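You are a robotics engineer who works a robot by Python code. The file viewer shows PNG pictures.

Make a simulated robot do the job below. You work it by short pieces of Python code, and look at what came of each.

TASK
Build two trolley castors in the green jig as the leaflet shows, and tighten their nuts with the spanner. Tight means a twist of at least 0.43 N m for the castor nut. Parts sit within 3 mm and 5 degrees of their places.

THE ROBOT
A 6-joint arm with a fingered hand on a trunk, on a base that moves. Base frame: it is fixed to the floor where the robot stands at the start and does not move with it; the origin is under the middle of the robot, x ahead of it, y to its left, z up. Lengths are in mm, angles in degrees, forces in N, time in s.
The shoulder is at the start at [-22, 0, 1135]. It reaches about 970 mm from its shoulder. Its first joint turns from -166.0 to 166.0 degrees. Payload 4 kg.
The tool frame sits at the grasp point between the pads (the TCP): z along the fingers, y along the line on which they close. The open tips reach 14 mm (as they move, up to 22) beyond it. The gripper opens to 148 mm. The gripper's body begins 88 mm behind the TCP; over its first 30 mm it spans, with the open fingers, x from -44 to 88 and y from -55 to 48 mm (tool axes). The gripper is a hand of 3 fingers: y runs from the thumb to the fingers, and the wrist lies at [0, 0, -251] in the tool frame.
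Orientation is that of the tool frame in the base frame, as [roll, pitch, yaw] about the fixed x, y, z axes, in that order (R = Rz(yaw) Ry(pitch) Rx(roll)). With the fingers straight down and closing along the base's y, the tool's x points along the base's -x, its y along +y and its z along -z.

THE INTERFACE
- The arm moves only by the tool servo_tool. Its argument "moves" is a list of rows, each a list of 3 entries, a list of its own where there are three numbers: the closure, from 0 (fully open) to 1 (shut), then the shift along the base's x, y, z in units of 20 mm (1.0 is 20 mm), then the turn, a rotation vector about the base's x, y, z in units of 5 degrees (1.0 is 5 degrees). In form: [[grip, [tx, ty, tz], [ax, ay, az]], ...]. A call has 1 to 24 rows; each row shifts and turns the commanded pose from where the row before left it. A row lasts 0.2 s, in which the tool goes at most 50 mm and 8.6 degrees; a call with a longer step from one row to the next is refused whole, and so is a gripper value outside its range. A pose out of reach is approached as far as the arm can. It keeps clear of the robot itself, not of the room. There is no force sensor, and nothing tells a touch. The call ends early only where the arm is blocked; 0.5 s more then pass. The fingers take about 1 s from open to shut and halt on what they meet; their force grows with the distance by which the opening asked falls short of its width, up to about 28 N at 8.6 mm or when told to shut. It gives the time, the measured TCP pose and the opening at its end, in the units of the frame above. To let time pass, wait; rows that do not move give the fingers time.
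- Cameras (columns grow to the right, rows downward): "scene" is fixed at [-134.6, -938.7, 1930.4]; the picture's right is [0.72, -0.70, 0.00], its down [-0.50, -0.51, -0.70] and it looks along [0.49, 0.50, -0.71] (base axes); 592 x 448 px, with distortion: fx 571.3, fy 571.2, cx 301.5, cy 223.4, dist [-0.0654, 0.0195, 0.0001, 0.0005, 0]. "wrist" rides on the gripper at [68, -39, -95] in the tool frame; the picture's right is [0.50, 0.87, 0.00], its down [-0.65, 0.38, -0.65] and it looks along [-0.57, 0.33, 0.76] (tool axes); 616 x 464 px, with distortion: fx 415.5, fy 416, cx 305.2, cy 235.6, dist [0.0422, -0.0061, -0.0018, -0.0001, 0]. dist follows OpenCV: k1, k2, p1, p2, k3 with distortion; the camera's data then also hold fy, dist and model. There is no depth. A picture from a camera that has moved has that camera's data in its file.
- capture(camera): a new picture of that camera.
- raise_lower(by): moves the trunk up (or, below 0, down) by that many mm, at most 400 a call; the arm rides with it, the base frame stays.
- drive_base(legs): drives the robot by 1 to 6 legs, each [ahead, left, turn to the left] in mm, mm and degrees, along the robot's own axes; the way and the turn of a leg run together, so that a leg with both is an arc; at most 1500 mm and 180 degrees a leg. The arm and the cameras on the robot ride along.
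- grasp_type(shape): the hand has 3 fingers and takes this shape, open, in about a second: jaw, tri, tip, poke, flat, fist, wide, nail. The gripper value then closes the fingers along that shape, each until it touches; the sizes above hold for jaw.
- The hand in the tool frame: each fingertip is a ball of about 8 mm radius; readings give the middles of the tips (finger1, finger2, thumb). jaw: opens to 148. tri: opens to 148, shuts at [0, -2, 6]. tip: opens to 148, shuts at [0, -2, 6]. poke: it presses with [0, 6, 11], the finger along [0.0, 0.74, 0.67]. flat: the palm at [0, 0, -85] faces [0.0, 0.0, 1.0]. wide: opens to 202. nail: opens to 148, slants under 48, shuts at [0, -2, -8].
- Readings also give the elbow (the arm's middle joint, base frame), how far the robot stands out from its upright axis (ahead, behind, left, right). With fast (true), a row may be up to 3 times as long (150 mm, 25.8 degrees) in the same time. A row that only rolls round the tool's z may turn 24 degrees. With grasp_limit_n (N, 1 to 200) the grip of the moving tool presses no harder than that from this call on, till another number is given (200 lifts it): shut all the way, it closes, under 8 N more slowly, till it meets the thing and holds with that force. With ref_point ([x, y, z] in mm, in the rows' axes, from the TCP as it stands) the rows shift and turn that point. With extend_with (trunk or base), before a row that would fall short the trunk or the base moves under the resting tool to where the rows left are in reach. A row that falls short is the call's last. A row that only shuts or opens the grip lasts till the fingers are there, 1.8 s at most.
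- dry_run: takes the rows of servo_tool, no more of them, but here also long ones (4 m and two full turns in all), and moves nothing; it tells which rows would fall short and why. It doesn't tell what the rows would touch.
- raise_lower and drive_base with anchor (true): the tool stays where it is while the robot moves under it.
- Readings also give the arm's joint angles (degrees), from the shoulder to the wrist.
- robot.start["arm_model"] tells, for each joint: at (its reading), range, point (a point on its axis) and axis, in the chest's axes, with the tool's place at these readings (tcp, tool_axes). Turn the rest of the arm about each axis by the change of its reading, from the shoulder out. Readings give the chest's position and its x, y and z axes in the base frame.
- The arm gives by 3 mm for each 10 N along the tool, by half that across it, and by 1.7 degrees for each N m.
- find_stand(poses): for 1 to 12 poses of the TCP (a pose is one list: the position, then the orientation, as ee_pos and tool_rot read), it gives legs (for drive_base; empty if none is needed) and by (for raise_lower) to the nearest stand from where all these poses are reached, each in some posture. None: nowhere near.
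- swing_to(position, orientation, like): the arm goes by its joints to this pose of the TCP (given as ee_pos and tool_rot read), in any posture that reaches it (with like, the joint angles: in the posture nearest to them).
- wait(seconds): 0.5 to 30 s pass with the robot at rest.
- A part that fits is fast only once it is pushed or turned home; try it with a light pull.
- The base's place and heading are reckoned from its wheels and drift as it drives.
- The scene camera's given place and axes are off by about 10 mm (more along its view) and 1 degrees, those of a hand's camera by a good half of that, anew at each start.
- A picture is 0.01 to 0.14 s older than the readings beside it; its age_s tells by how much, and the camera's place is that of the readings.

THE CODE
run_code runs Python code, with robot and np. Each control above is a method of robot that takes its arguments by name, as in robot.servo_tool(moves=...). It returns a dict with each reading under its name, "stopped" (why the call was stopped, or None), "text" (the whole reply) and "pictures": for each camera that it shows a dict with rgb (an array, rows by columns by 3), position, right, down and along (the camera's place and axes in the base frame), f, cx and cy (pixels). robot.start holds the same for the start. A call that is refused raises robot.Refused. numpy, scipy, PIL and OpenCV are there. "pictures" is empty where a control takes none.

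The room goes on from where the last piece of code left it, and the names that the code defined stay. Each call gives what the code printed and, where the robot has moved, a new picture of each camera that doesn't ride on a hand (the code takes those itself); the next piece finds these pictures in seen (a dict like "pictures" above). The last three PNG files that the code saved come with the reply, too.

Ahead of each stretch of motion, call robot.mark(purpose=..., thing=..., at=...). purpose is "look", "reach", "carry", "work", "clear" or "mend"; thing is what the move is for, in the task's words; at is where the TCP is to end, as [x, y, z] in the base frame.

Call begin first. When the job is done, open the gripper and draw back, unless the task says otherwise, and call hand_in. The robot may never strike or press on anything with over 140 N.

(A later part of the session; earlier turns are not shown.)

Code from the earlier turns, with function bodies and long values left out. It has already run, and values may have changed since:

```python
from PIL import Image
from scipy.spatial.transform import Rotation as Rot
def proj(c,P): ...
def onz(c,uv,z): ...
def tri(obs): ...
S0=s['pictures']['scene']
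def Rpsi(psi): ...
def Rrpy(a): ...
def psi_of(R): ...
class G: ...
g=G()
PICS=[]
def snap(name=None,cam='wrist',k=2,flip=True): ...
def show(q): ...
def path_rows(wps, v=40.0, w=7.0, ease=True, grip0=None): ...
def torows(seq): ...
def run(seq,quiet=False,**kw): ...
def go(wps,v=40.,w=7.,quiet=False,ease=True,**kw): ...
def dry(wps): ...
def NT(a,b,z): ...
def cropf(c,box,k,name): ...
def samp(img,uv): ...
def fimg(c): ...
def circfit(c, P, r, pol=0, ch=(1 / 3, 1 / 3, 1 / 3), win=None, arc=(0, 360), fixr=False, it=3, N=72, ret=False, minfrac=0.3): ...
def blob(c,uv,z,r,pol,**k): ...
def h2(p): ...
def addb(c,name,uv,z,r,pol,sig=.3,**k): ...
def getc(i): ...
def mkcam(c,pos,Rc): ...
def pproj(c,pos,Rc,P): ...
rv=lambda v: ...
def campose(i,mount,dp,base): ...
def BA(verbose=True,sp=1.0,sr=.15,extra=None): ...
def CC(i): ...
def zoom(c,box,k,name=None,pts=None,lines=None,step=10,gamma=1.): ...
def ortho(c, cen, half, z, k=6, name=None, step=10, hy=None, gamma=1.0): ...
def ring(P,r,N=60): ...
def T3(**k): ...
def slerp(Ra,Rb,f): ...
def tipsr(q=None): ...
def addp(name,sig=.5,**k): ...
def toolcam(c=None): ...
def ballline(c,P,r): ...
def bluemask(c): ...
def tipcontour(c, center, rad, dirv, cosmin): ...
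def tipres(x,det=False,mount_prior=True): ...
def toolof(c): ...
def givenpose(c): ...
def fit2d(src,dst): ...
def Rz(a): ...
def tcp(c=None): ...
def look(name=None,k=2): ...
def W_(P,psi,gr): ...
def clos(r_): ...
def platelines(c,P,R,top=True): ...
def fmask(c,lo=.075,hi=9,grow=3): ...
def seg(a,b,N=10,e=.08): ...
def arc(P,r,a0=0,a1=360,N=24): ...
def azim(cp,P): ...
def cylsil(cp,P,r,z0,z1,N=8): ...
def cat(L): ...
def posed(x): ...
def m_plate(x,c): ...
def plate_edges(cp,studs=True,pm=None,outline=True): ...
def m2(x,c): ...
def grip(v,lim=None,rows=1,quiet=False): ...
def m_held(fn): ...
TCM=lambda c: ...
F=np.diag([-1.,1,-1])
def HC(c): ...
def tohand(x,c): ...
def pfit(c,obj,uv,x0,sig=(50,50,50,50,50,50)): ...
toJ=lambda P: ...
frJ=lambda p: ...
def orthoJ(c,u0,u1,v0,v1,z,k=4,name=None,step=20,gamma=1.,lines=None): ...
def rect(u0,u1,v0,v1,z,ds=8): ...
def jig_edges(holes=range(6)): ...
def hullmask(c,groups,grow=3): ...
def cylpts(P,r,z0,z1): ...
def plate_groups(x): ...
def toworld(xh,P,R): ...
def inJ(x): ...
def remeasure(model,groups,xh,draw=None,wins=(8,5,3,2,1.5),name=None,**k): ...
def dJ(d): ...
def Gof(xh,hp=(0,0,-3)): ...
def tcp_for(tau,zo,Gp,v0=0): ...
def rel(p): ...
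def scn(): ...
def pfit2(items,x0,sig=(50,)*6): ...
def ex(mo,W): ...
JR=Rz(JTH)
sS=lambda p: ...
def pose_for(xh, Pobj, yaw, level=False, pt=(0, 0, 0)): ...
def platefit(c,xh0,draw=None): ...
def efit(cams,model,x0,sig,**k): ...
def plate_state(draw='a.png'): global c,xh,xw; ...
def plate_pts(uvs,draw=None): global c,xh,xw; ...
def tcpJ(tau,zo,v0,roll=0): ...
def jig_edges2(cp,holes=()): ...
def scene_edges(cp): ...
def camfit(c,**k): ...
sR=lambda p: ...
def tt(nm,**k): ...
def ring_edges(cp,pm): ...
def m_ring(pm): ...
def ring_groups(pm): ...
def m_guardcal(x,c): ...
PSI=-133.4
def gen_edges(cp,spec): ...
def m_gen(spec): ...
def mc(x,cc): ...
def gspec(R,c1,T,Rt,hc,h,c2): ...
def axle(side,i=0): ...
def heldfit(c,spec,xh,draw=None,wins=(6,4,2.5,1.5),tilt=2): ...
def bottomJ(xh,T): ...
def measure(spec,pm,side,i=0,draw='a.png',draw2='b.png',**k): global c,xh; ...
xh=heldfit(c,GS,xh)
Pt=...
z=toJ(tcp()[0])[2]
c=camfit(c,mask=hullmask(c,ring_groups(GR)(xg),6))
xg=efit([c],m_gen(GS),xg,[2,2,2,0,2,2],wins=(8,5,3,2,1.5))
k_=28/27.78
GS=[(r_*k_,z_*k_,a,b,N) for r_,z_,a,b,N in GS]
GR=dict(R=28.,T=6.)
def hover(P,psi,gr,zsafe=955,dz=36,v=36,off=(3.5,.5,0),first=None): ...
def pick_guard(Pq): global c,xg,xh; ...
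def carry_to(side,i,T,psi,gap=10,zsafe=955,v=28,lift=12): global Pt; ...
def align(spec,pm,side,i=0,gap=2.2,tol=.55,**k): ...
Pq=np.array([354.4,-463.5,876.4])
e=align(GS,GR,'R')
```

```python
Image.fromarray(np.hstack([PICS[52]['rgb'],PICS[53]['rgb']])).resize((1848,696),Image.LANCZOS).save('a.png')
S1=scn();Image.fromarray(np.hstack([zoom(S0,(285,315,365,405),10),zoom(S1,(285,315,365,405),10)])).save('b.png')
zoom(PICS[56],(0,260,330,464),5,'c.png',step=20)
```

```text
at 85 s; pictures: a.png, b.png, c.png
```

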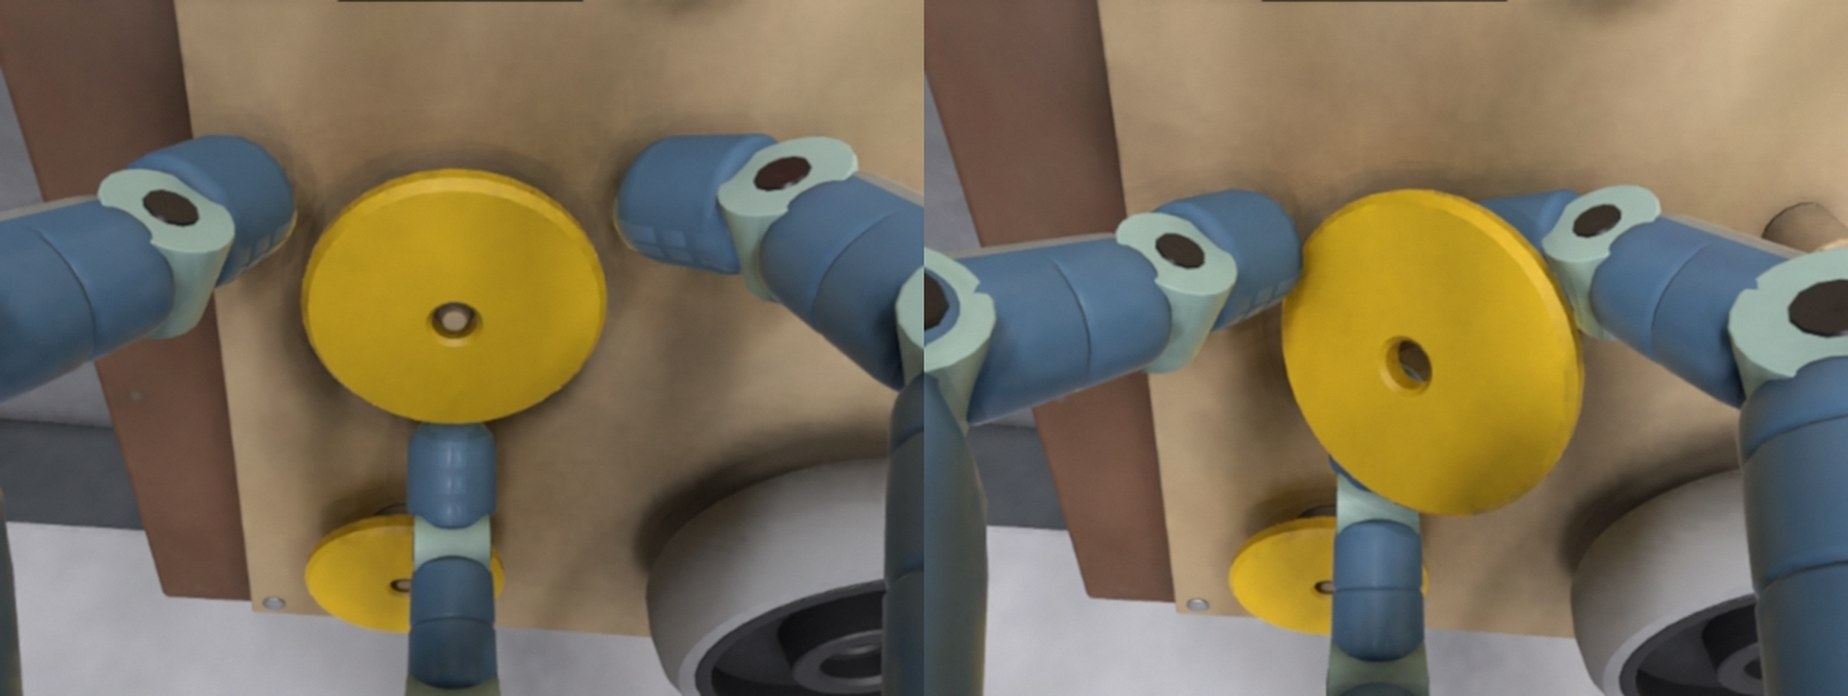

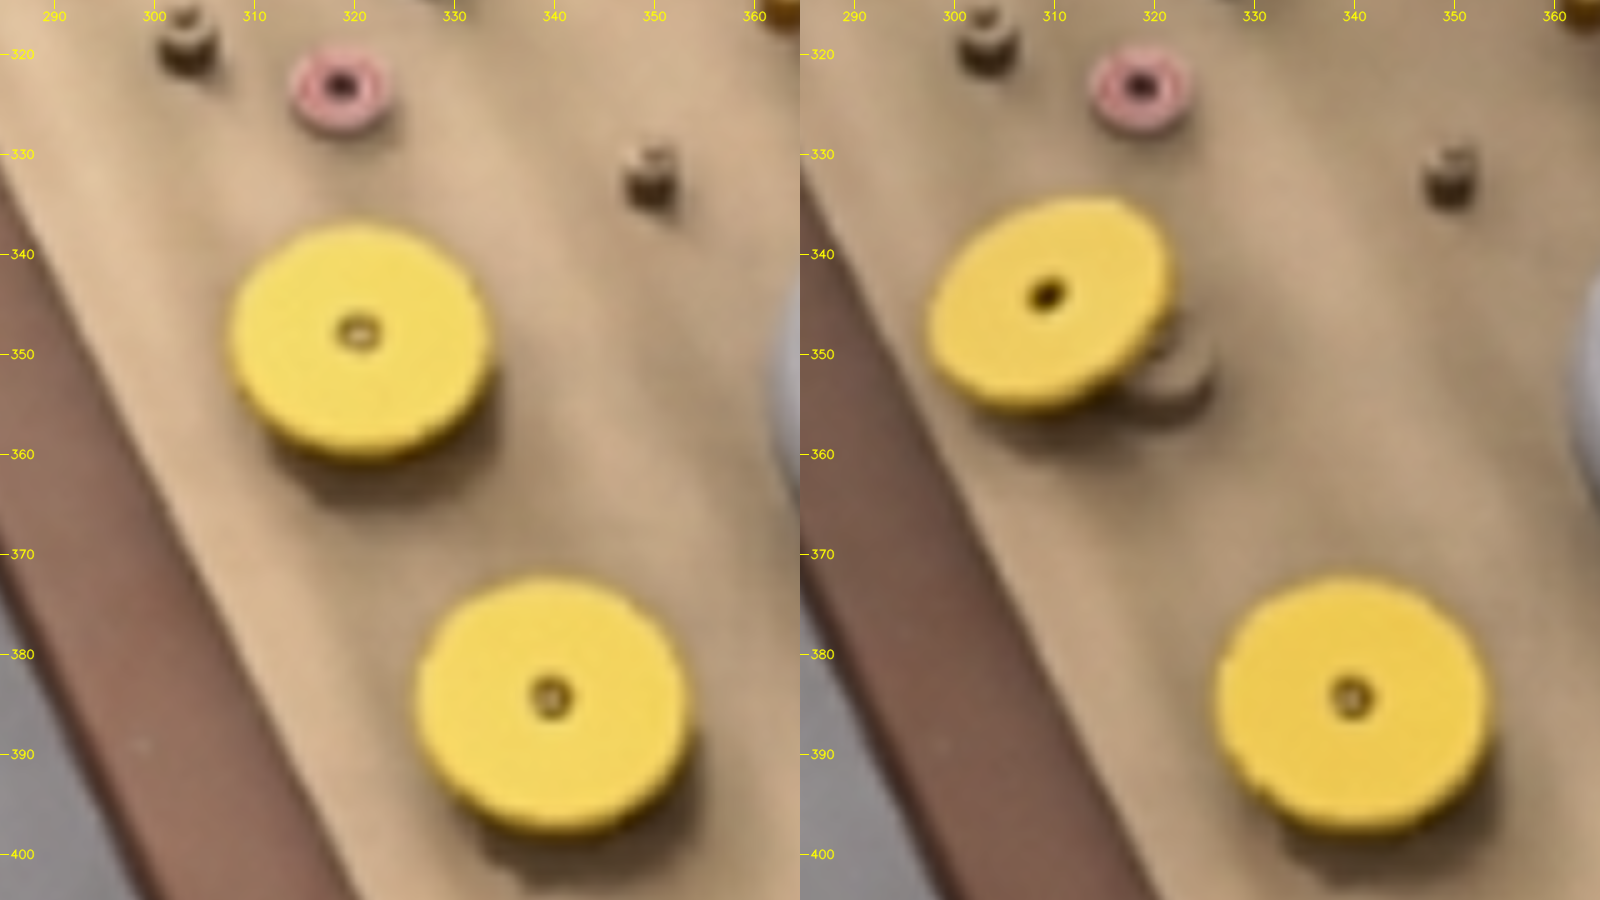

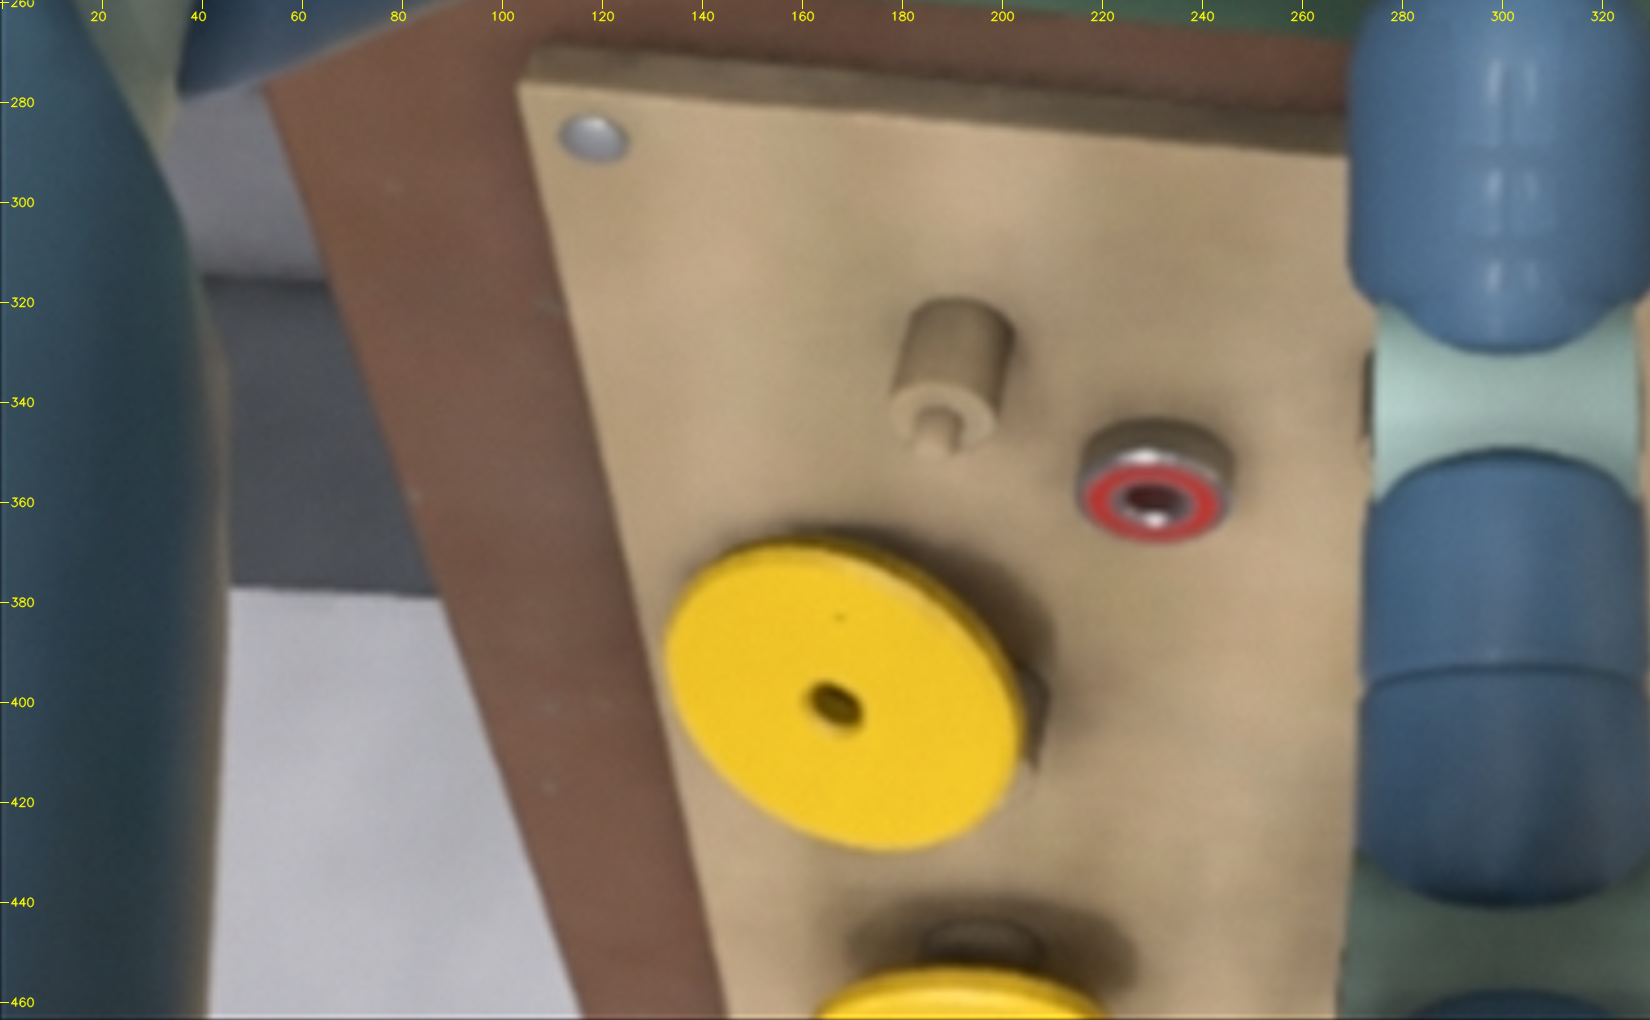

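```python
c=CC(56);S1['fi']=S1['rgb'].astype(np.float32)
P,e=tri([(c,(166.5,400.5)),(S1,(309.3,344))]);print(P,toJ(P),e)
GS0=[(28,-1.5,100,260,28),(28,-4.6,-70,70,24),(4.3,-.9,0,360,16)]
best=None
for ax in range(0,360,45):
    x=efit([c,S1],m_gen(GS0),[*P,0,20*np.cos(np.radians(ax)),20*np.sin(np.radians(ax))],[2,2,2,0,10,10],wins=(8,5,3,2,1.5),verbose=False,masks=[None,None])
    if best is None or g.score>best[0]: best=(g.score,x)
xt=efit([c,S1],m_gen(GS0),best[1],[2,2,2,0,10,10],wins=(2,1.5),masks=[None,None],draw='a.png')
P,R=posed(xt);nj=JR.T@R[:,2];print('centre',toJ(P),'tilt',np.degrees(np.arccos(nj[2])),'low side dir',np.degrees(np.arctan2(nj[1],nj[0])))
rim=toJ(P+ring([0,0,-3],28,25)@R.T);print(rim[::2]+[0,0,12.6])
print('tray corner',toJ(onz(c,(103,276.5),856.2)),toJ(onz(c,(145,463),856.2)),'table edge',toJ(onz(c,(53,278),849.7)),toJ(onz(c,(116,463),849.7)))
```

```text
[ 346.6  -437.38  872.06] [ -66.83 -238.04    3.39] [array([0.6, 0.2]), array([-0.2,  0. ])]
efit n 132 med 0.21 in 0.81 x [ 346.13 -437.17  872.83    0.    -21.02   -8.66] sd [0.1  0.13 0.09 0.   0.21 0.21]
centre [ -67.35 -238.01    4.16] tilt 22.73538867533833 low side dir 133.80927608168545
[[ -41.06 -228.03   18.12]
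 [ -48.89 -217.17   12.56]
 [ -61.45 -212.12    7.39]
 [ -75.38 -214.23    3.99]
 [ -86.94 -222.94    3.27]
 [ -93.04 -235.91    5.42]
 [ -92.04 -249.67    9.87]
 [ -84.21 -260.52   15.42]
 [ -71.65 -265.57   20.59]
 [ -57.72 -263.46   24.  ]
 [ -46.16 -254.75   24.72]
 [ -40.06 -241.78   22.57]
 [ -41.06 -228.03   18.12]]
tray corner [-100.08 -125.87  -12.47] [-101.18 -397.21  -12.47] table edge [-132.78 -138.56  -18.97] [-133.5  -417.33  -18.97]
at 85 s; pictures: a.png
```

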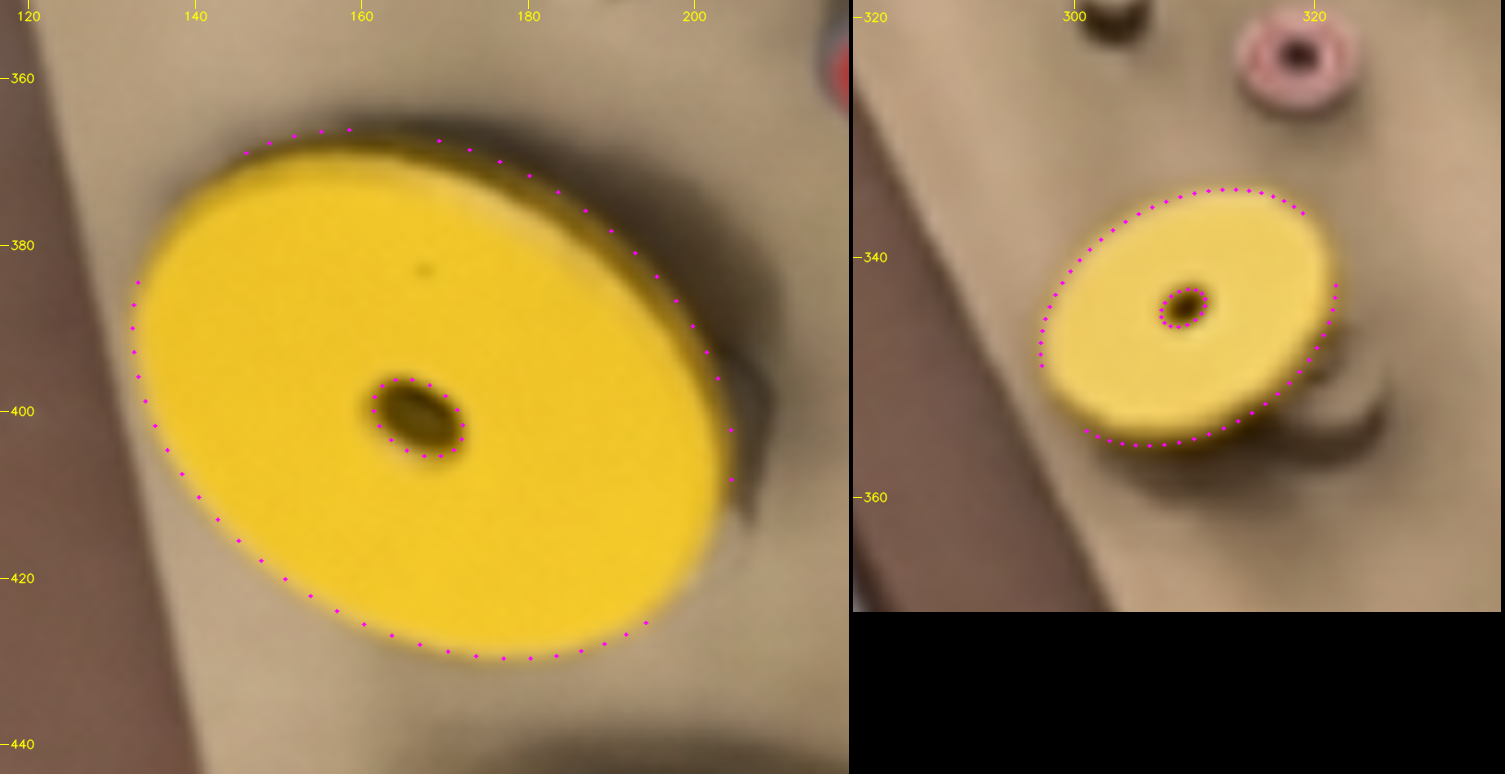

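```python
def tilt_pose(x,yc=20.4,zt=-4.8):
    P,R=posed(x);N=R[:,2];low=np.array([N[0],N[1],0]);az=np.degrees(np.arctan2(-N[1],-N[0]))
    psi=az-30;ax=np.cross([0,0,1.],N);Rt=Rot.from_rotvec(ax/np.linalg.norm(ax)*np.arccos(N[2])).as_matrix()@Rz(psi)
    ph=np.array([-.866*yc,-.5*yc,zt]);return P-Rt@ph,Rt@F,N,psi
Pg,Rg,N,psi=tilt_pose(xt);print(Pg,toJ(Pg),psi)
g.off=np.array([3.,0,0]);dry([W_(Pg+35*N,Rg,clos(46)),W_(Pg,Rg,clos(46))])
robot.mark(purpose='mend',thing='right yellow guard',at=[float(v) for v in Pg])
go([(g.P+[0,0,16],g.R,clos(46)),W_(Pg+60*N+[0,0,5],Rg,clos(46)),W_(Pg+30*N,Rg,clos(46))],v=30,w=6)
c=look('b.png');xt=efit([c],m_gen(GS),xt,[3,3,3,0,3,3],wins=(12,8,5,3,2,1.5),draw='a.png');print(tohand(xt,c))
```

```text
[ 352.59 -452.85  885.14] [ -55.61 -250.25   16.47] -97.60127125071203
would fall short: row 1, 2 (row 1: joint 3 at its end (1 is at the shoulder); short by 137.0 mm and 23.0 degrees; another posture of the arm reaches the last pose; with extend_with the robot looks for a place from which the rows are in reach)
fingertips at the last pose, as now bent (base frame): [[370.0, -433.0, 874.0], [362.0, -478.0, 890.0], [325.0, -452.0, 874.0]]
t 86.5 pos [423.5, -336.7, 950.8] psi -116.0 err [ 78.33 105.43  37.99] [ 11.91   1.38 -18.05] w 75.3 stop None q [26.9, 3.2, 0.0, 146.7, -9.6, 14.6, -12.6]
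pic 57 tcp [ 423.49 -334.84  950.2 ] off [ 78.32 107.29  37.39] rot [ 12.06   1.38 -18.08] tips [45.95 46.69 46.1 ] [5.9 6.3 5.6]
efit n 75 med 0.15 in 0.91 x [ 344.63 -439.93  870.38    0.    -21.07   -7.96] sd [0.25 0.69 0.57 0.   0.35 0.3 ]
[115.95 -34.82 -94.77 116.22   9.79  -6.87]
at 87 s; pictures: scene, b.png, a.png
```

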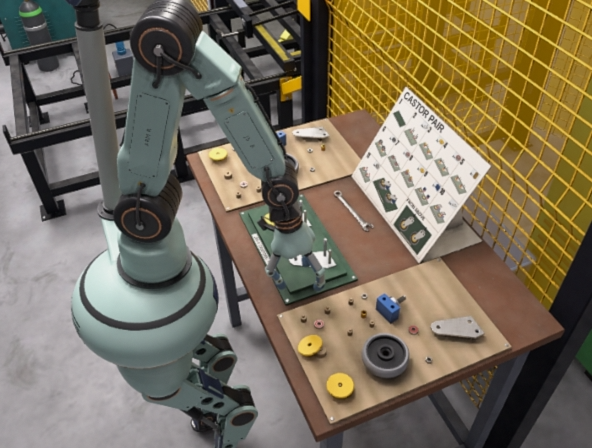

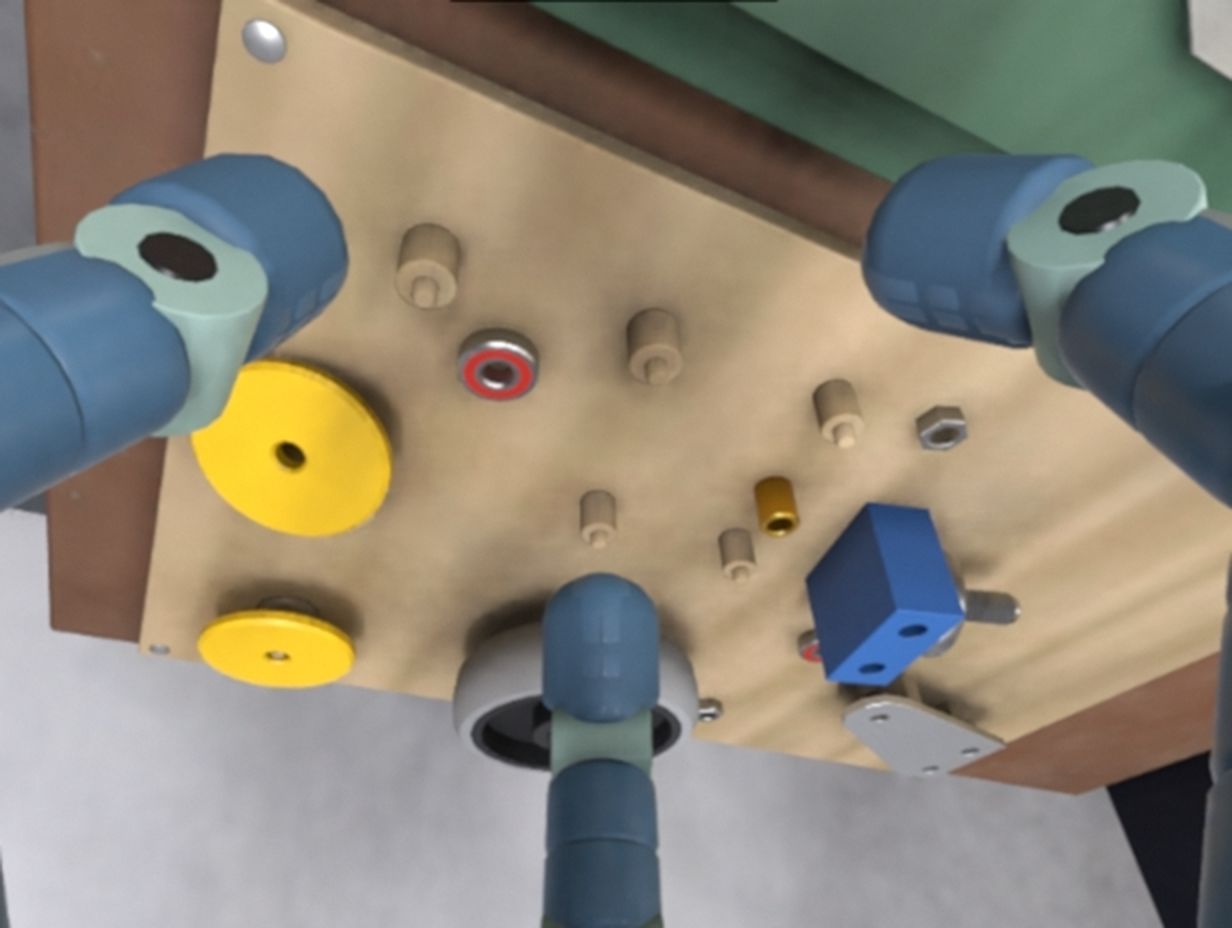

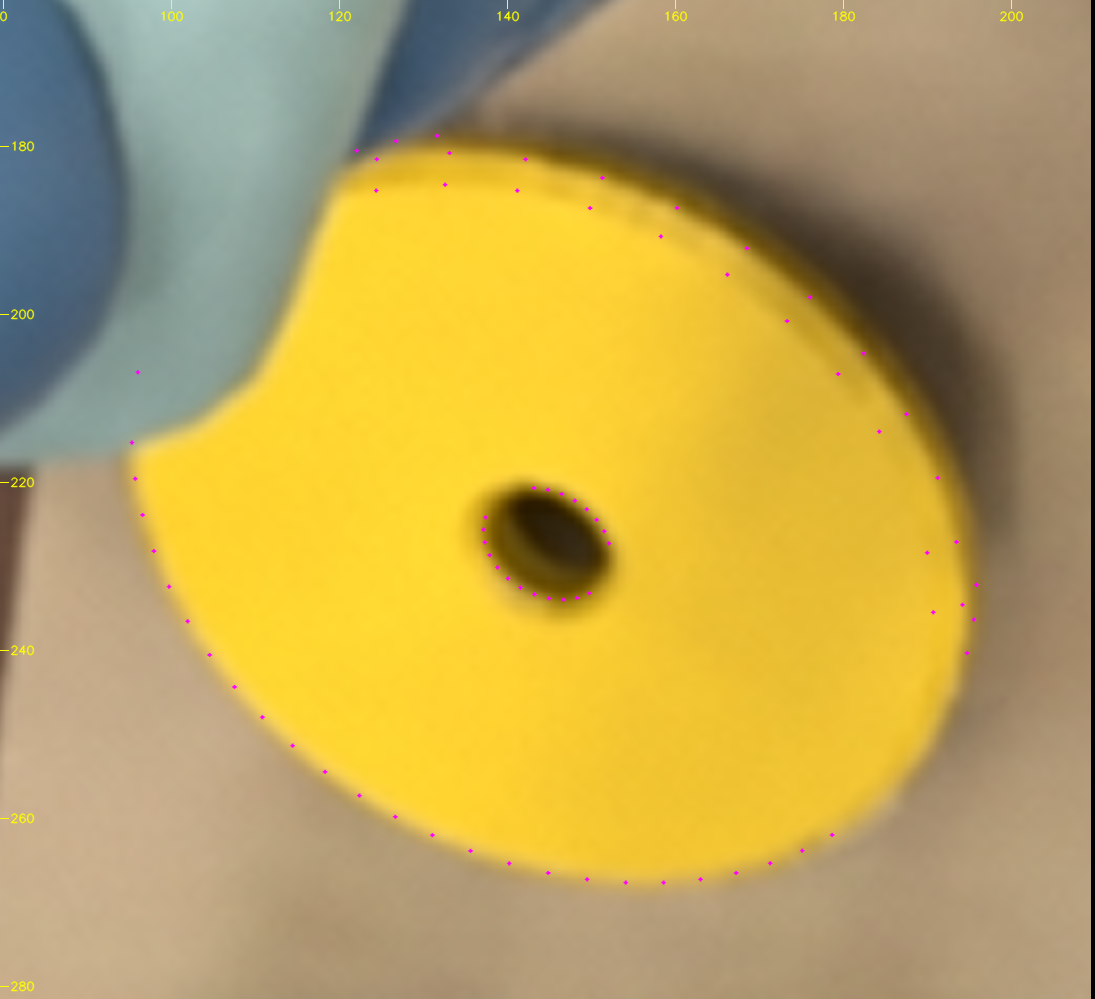

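```python
print(g.last['text'])
g.R=tcp()[1];g.off=np.array([3.,.5,0]);g.P=tcp()[0]-g.off
_run=run
def run(seq,quiet=False,check=True,**kw):
    if check and len(seq)>2:
        P0,R0_=g.P,g.R
        for i in range(0,min(len(seq),24),24):
            tx=robot.dry_run(moves=torows(seq[i:i+24]))['text']
            if not tx.startswith('every row is in reach'): raise RuntimeError(tx)
    q=_run(seq,quiet,**kw)
    if np.linalg.norm(np.array(q['ee_pos'])-g.P)>12: raise RuntimeError('far from the commanded pose')
    return q
def pinch_pose(x,yc=20.4,zm=-7.8):
    P,R=posed(x);N=R[:,2];psi=np.degrees(np.arctan2(-N[1],-N[0]))-30
    return P-3*N-Rz(psi)@np.array([-.866*yc,-.5*yc,zm]),psi
xt=efit([CC(56),S1,c],m_gen(GS0),xt,[2,2,2,0,10,10],wins=(5,3,2,1.5),masks=[None,None,fmask(c)])
Pg,psi=pinch_pose(xt);print(Pg,psi)
go([W_(Pg+[8,10,62],psi,clos(44.5)),W_(Pg+[0,0,32],psi,clos(44.5))],v=30,w=5)
c=look('b.png');xt=efit([c],m_gen(GS),xt,[3,3,3,0,3,3],wins=(12,8,5,3,2,1.5),draw='a.png');print(tohand(xt,c))
```

```text
time: 86.5
ee_pos: [423.5, -336.7, 950.8]
tool_rot: [173.3, 8.7, 63.5]
width: 75.3
shape: jaw
fingertips: [[39.9, 22.8, 5.9], [-40.4, 23.4, 6.3], [0.3, -46.1, 5.6]]
joint angles: [26.9, 3.2, 0.0, 146.7, -9.6, 14.6, -12.6]
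elbow: [308.3, -144.9, 1497.6]
out of reach, approached as far as the arm can: row 6 (row 6: joint 3 at its end (1 is at the shoulder); short by 31.0 mm and 5.0 degrees)
joints allow a turn about the tool's z of: [180.0, -160.0]
trunk travel left (down, up): [-284.0, 33.0]
robot x, y, heading: [243.9, -94.2, -21.5]
stands out: [298.0, 271.0, 359.0, 260.0]
chest position: [199.3, -77.6, 1139.5]
chest axes: [[0.9248, -0.3603, -0.1222], [0.363, 0.9318, -0.0002], [0.1139, -0.0442, 0.9925]]
efit n 178 med 0.36 in 0.68 x [ 344.9  -438.27  873.18    0.    -18.8   -11.44] sd [0.07 0.11 0.09 0.   0.19 0.16]
[ 356.09 -456.66  878.2 ] -88.67131032266332
t 88.6 pos [356.7, -454.1, 910.4] psi -88.8 err [3.61 3.06 0.2 ] [ 0.   -0.2  -0.13] w 72.4 stop None q [50.2, 21.9, 0.0, 127.1, 12.4, 27.1, -83.6]
pic 58 tcp [ 357.72 -456.08  910.38] off [4.63 1.08 0.18] rot [ 0.05 -0.2  -0.06] tips [44.24 43.7  44.4 ] [6.8 6.5 6.4]
efit n 79 med 0.29 in 0.61 x [ 346.59 -438.61  873.12    0.    -22.61  -10.42] sd [0.28 0.55 1.63 0.   0.53 0.74]
[-17.68 -10.86 -37.24  90.79  10.13 -22.71]
at 89 s; pictures: scene, b.png, a.png
```

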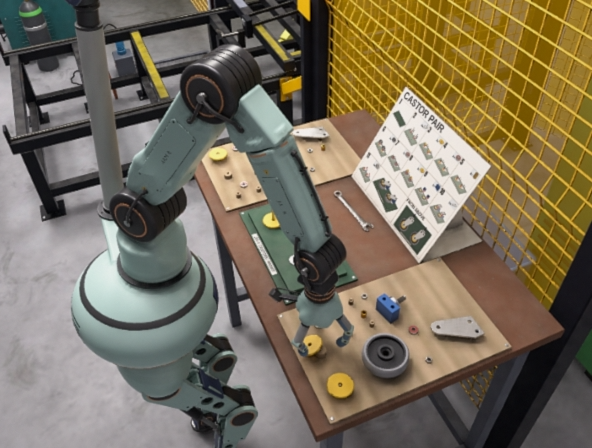

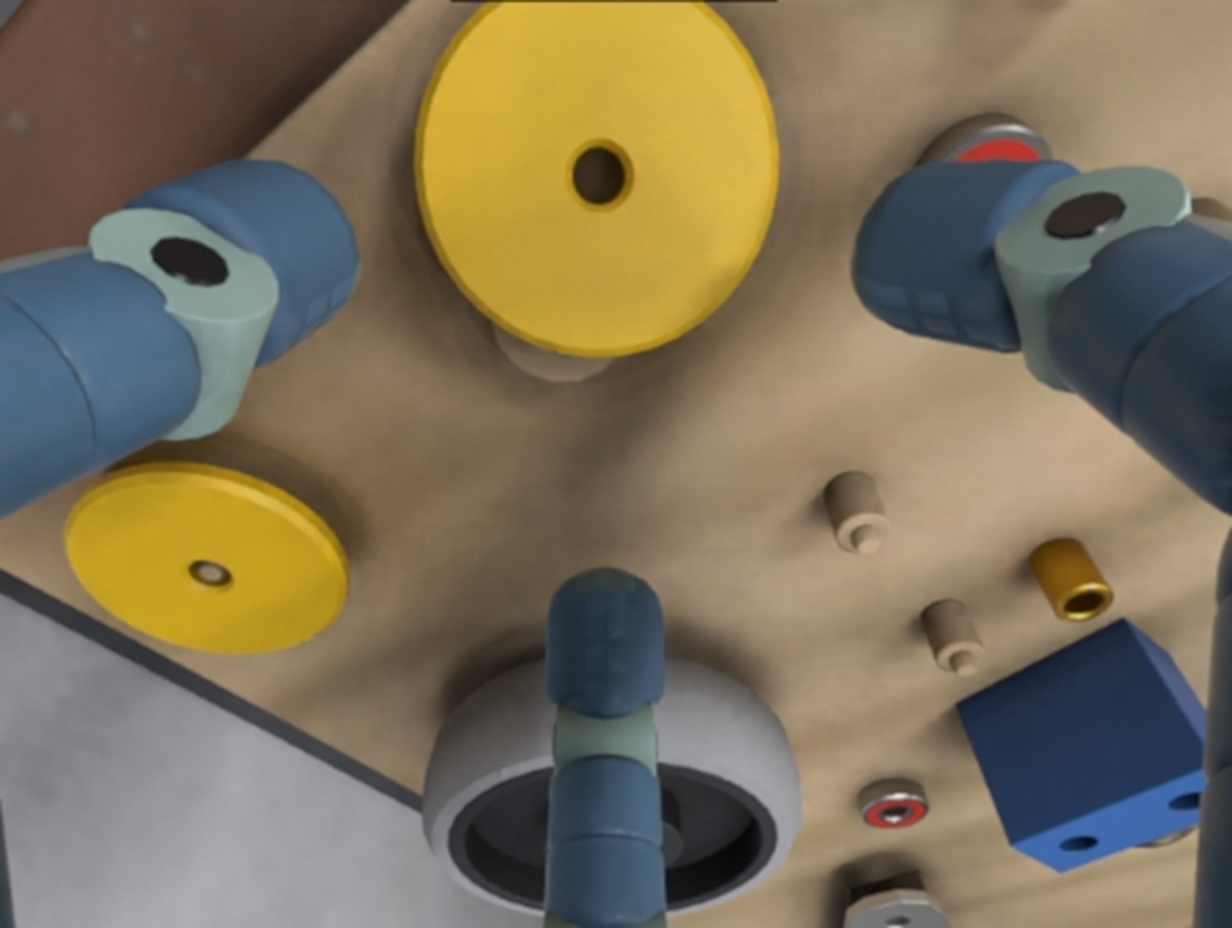

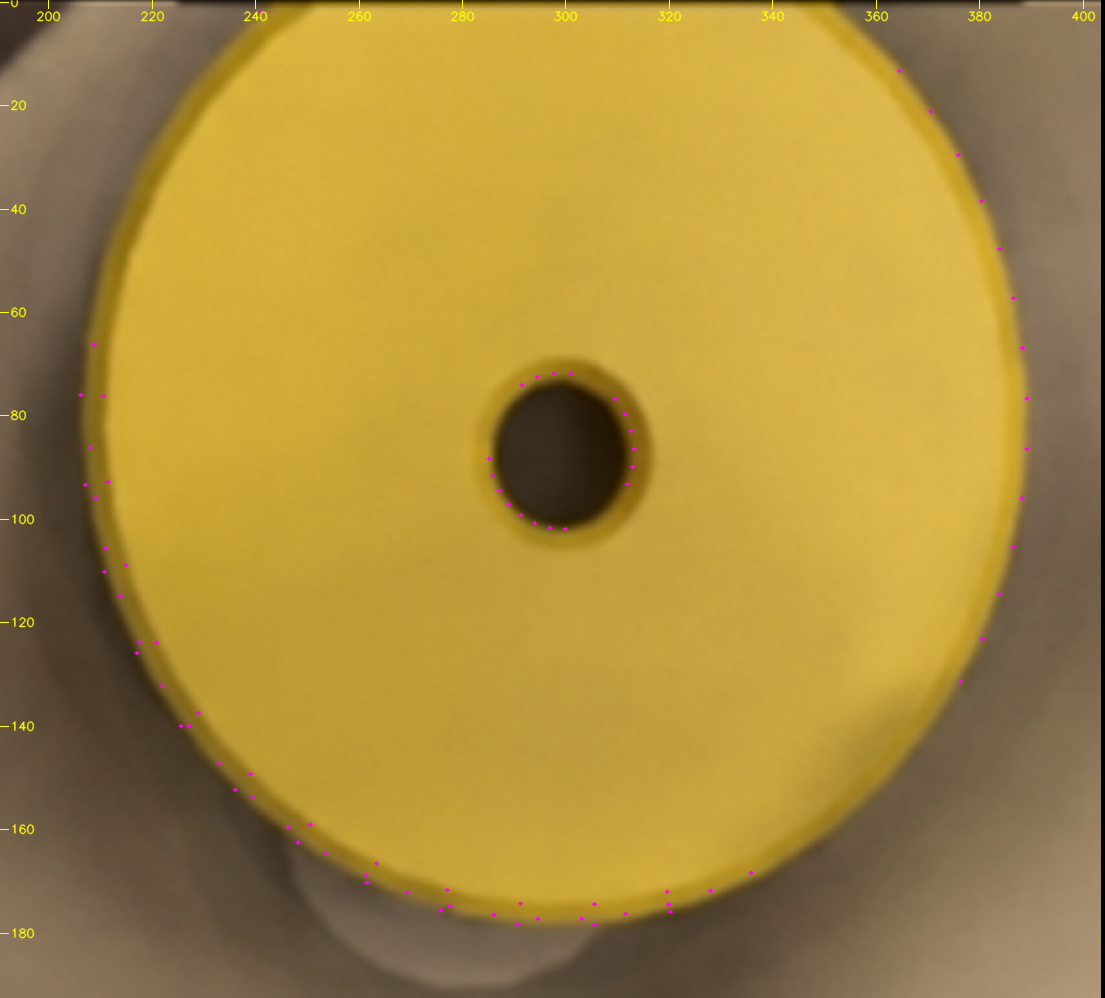

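```python
print(GS,GS0,GR)
c=snap('w.png')
```

```text
[(np.float64(27.997408347146962), np.float64(-1.5185203832168919), 100, 260, 28), (np.float64(27.997408347146962), np.float64(-4.669707049993984), -70, 70, 24), (np.float64(27.997408347146962), np.float64(-1.5185203832168919), -60, 60, 12), (np.float64(26.473645813133302), 0.0, -60, 60, 12), (np.float64(4.29197443485646), np.float64(-0.8894074313564576), 100, 260, 12), (np.float64(4.29197443485646), np.float64(-0.8894074313564576), -50, 50, 8)] [(28, -1.5, 100, 260, 28), (28, -4.6, -70, 70, 24), (4.3, -0.9, 0, 360, 16)] {'R': 28.0, 'T': 6.0}
at 89 s; pictures: w.png
```

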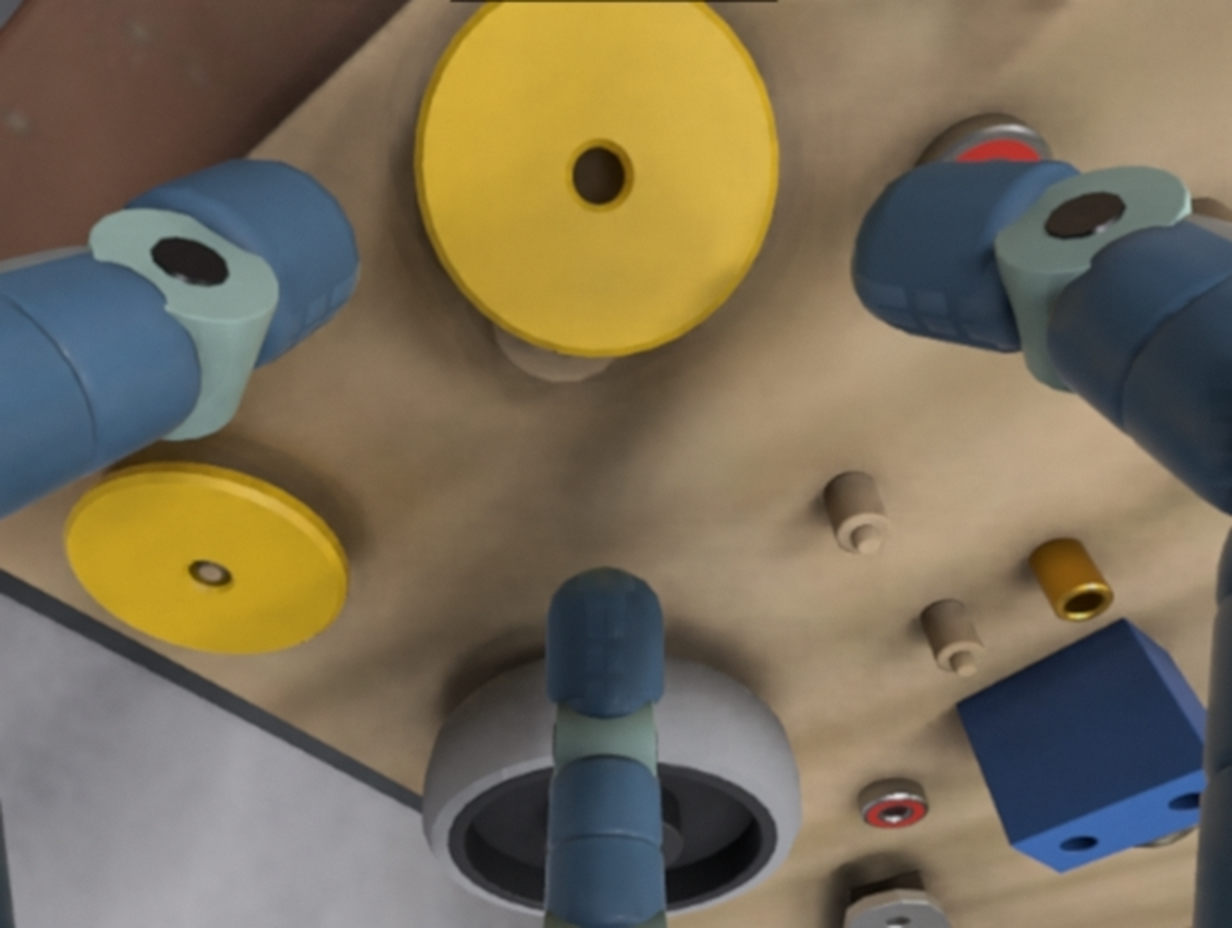

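```python
print(xt,g.P,g.off,g.grip)
xt0=np.array([346.0,-438.1,873.0,0,xt[4],xt[5]])
Pg,psi=pinch_pose(xt0);print(Pg,psi)
robot.mark(purpose='mend',thing='right yellow guard',at=[float(v) for v in Pg])
go([W_(Pg+[0,0,11],psi,g.grip)],v=9)
c=look()
xt=efit([c],m_gen(GS),xt0,[3,3,3,0,4,4],wins=(10,6,4,2.5,1.5),masks=[fmask(c)],draw='a.png');print(xt,pinch_pose(xt))
x2=efit([c,CC(58)],m_gen(GS),xt,[3,3,3,0,4,4],wins=(6,4,2.5,1.5),masks=[fmask(c),fmask(CC(58))]);print(x2,pinch_pose(x2))
print(tohand(xt,c))
```

```text
[ 346.59 -438.61  873.12    0.    -22.61  -10.42] [ 353.09 -457.16  910.2 ] [4.63 1.08 0.18] 0.5067567567567568
[ 355.07 -457.77  878.08] -95.25839093956631
t 89.7 pos [351.6, -456.9, 889.1] psi -95.5 err [1.16 1.95 0.2 ] [ 0.18 -0.22 -0.24] w 72.4 stop None q [50.5, 25.0, 0.0, 127.1, 13.9, 24.1, -78.8]
pic 60 tcp [ 354.25 -456.19  889.35] off [3.81 2.66 0.46] rot [ 0.17 -0.12 -0.24] tips [44.24 43.7  44.4 ] [6.8 6.5 6.4]
efit n 68 med 0.46 in 0.81 x [ 346.5  -436.95  872.7     0.    -22.12  -11.2 ] sd [0.14 0.15 0.33 0.   0.58 0.9 ]
[ 346.5  -436.95  872.7     0.    -22.12  -11.2 ] (array([ 356.28, -456.27,  877.78]), np.float64(-93.14578718275767))
efit n 118 med 0.54 in 0.57 x [ 346.64 -437.26  872.59    0.    -22.24  -11.25] sd [0.04 0.05 0.07 0.   0.27 0.22]
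[ 346.64 -437.26  872.59    0.    -22.24  -11.25] (array([ 356.42, -456.6 ,  877.67]), np.float64(-93.16651597027804))
[-18.35  -9.58 -16.7   97.7   13.57 -20.87]
at 90 s; pictures: scene, a.png
```

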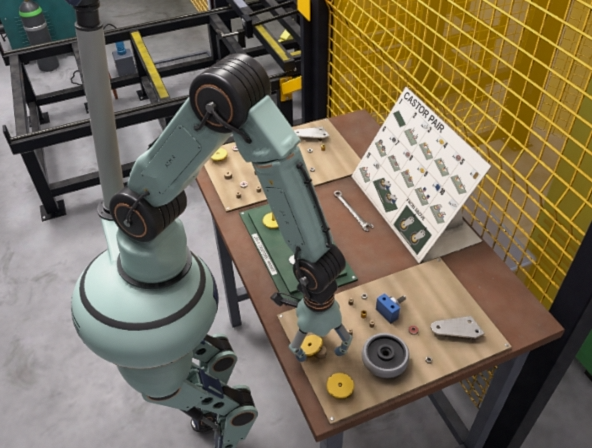

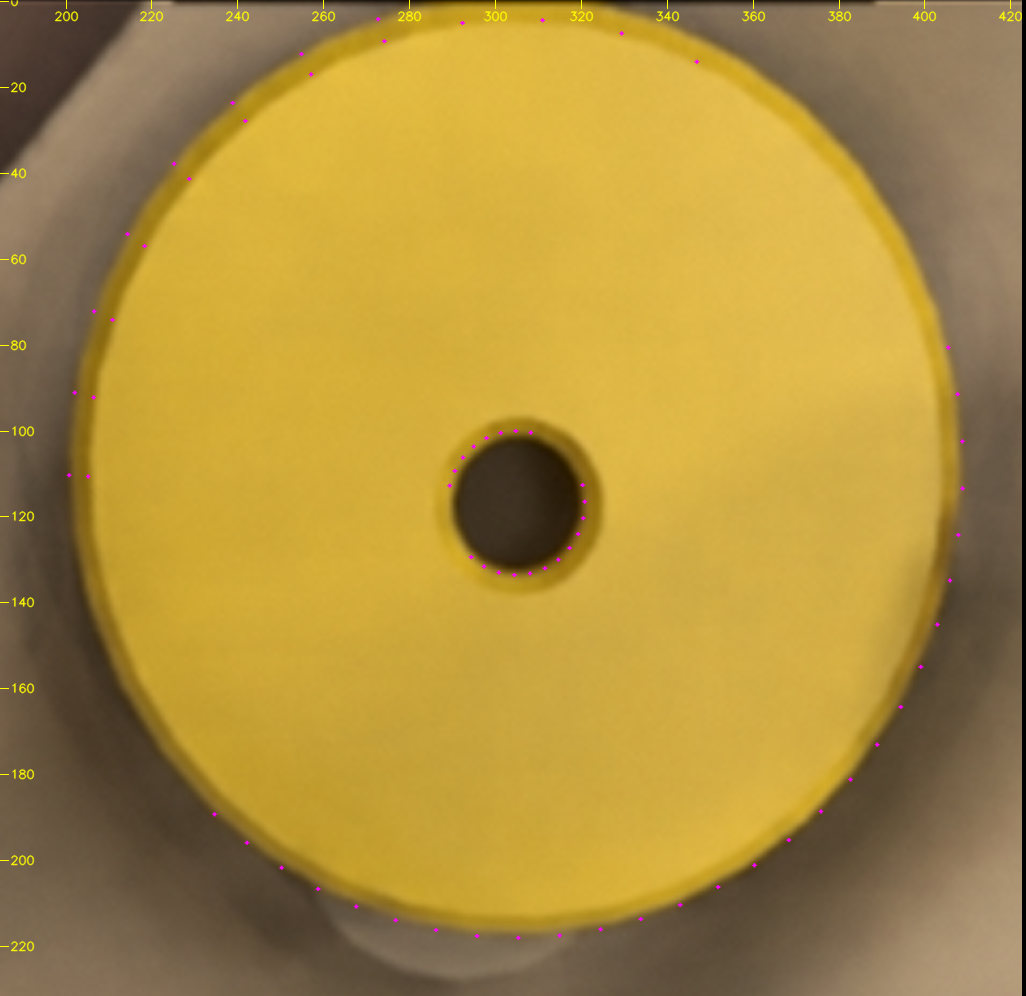

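```python
GF=[(28,-1.5,100,260,28),(26.5,0,0,360,48),(4.3,-.9,0,360,16),(5.2,0,0,360,16)]
xt=efit([c],m_gen(GF),xt,[3,3,3,0,4,4],wins=(3,2,1.5,1.2),masks=[fmask(c,lo=.12)],draw='a.png');print(xt,pinch_pose(xt))
x2=efit([c,CC(58)],m_gen(GF),xt,[3,3,3,0,4,4],wins=(4,2.5,1.5,1.2),masks=[fmask(c,lo=.12),fmask(CC(58),lo=.12)]);print(x2,pinch_pose(x2))
```

```text
efit n 103 med 0.15 in 0.95 x [ 346.83 -437.19  872.56    0.    -20.22   -8.31] sd [0.18 0.42 0.95 0.   0.37 0.32]
[ 346.83 -437.19  872.56    0.    -20.22   -8.31] (array([ 355.01, -457.09,  877.57]), np.float64(-97.65803779137161))
efit n 129 med 0.16 in 0.91 x [ 346.91 -437.39  872.12    0.    -20.08   -8.44] sd [0.04 0.03 0.08 0.   0.19 0.28]
[ 346.91 -437.39  872.12    0.    -20.08   -8.44] (array([ 355.25, -457.22,  877.13]), np.float64(-97.19184780854188))
at 90 s; pictures: a.png
```

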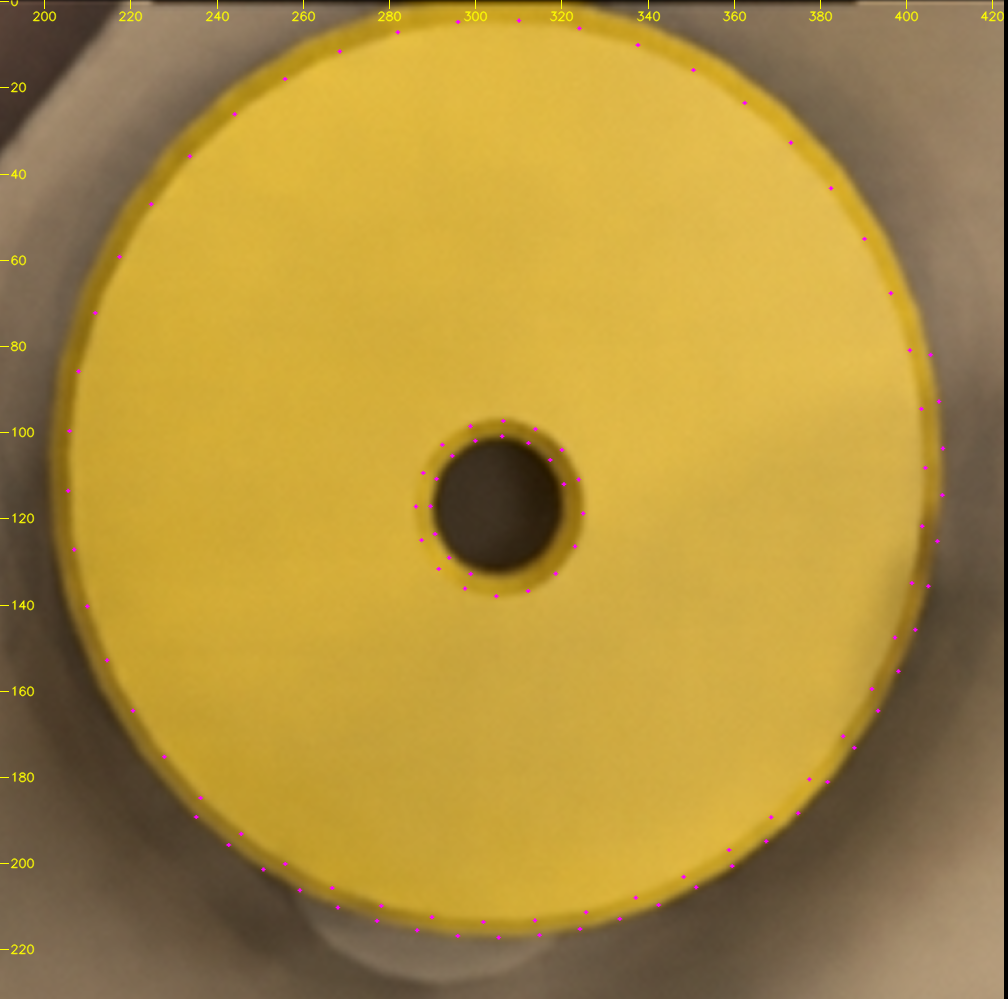

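```python
xt=x2.copy();Pg,psi=pinch_pose(xt)
go([W_(Pg+[-.3,0,0],psi,clos(43))],v=7)
c=look('w.png')
xt=efit([c],m_gen(GF),xt,[2,2,1,0,2,2],wins=(6,4,2.5,1.5,1.2),masks=[fmask(c,lo=.12)],draw='a.png');print(xt,pinch_pose(xt))
xh=tohand(xt,c);P_,R_=posed(xh);m_=P_-3*R_[:,2];print(xh,'mid',m_,'toward cam',m_@[-.866,-.5,0],'side',m_@[-.5,.866,0],'N',R_[:,2])
```

```text
t 90.8 pos [353.7, -456.4, 876.4] psi -97.3 err [ 2.56  3.48 -0.27] [ 0.07 -0.21 -0.11] w 69.7 stop None q [50.1, 26.8, 0.0, 127.0, 14.8, 22.3, -77.7]
pic 61 tcp [ 355.55 -457.19  876.32] off [ 4.41  2.69 -0.35] rot [ 0.1  -0.08 -0.09] tips [43.15 42.96 43.  ] [6.5 5.8 5.4]
efit n 69 med 0.28 in 0.81 x [ 346.74 -436.5   873.51    0.    -20.95   -8.39] sd [0.04 0.13 0.19 0.   0.5  0.45]
[ 346.74 -436.5   873.51    0.    -20.95   -8.39] (array([ 354.75, -456.51,  878.54]), np.float64(-98.18713805980039))
[-19.4  -11.36  -2.83  98.83  11.18 -19.67] mid [-18.4  -10.79  -5.6 ] toward cam 21.33011852163817 side -0.14730482672966796 N [-0.33 -0.19  0.92]
at 91 s; pictures: scene, w.png, a.png
```

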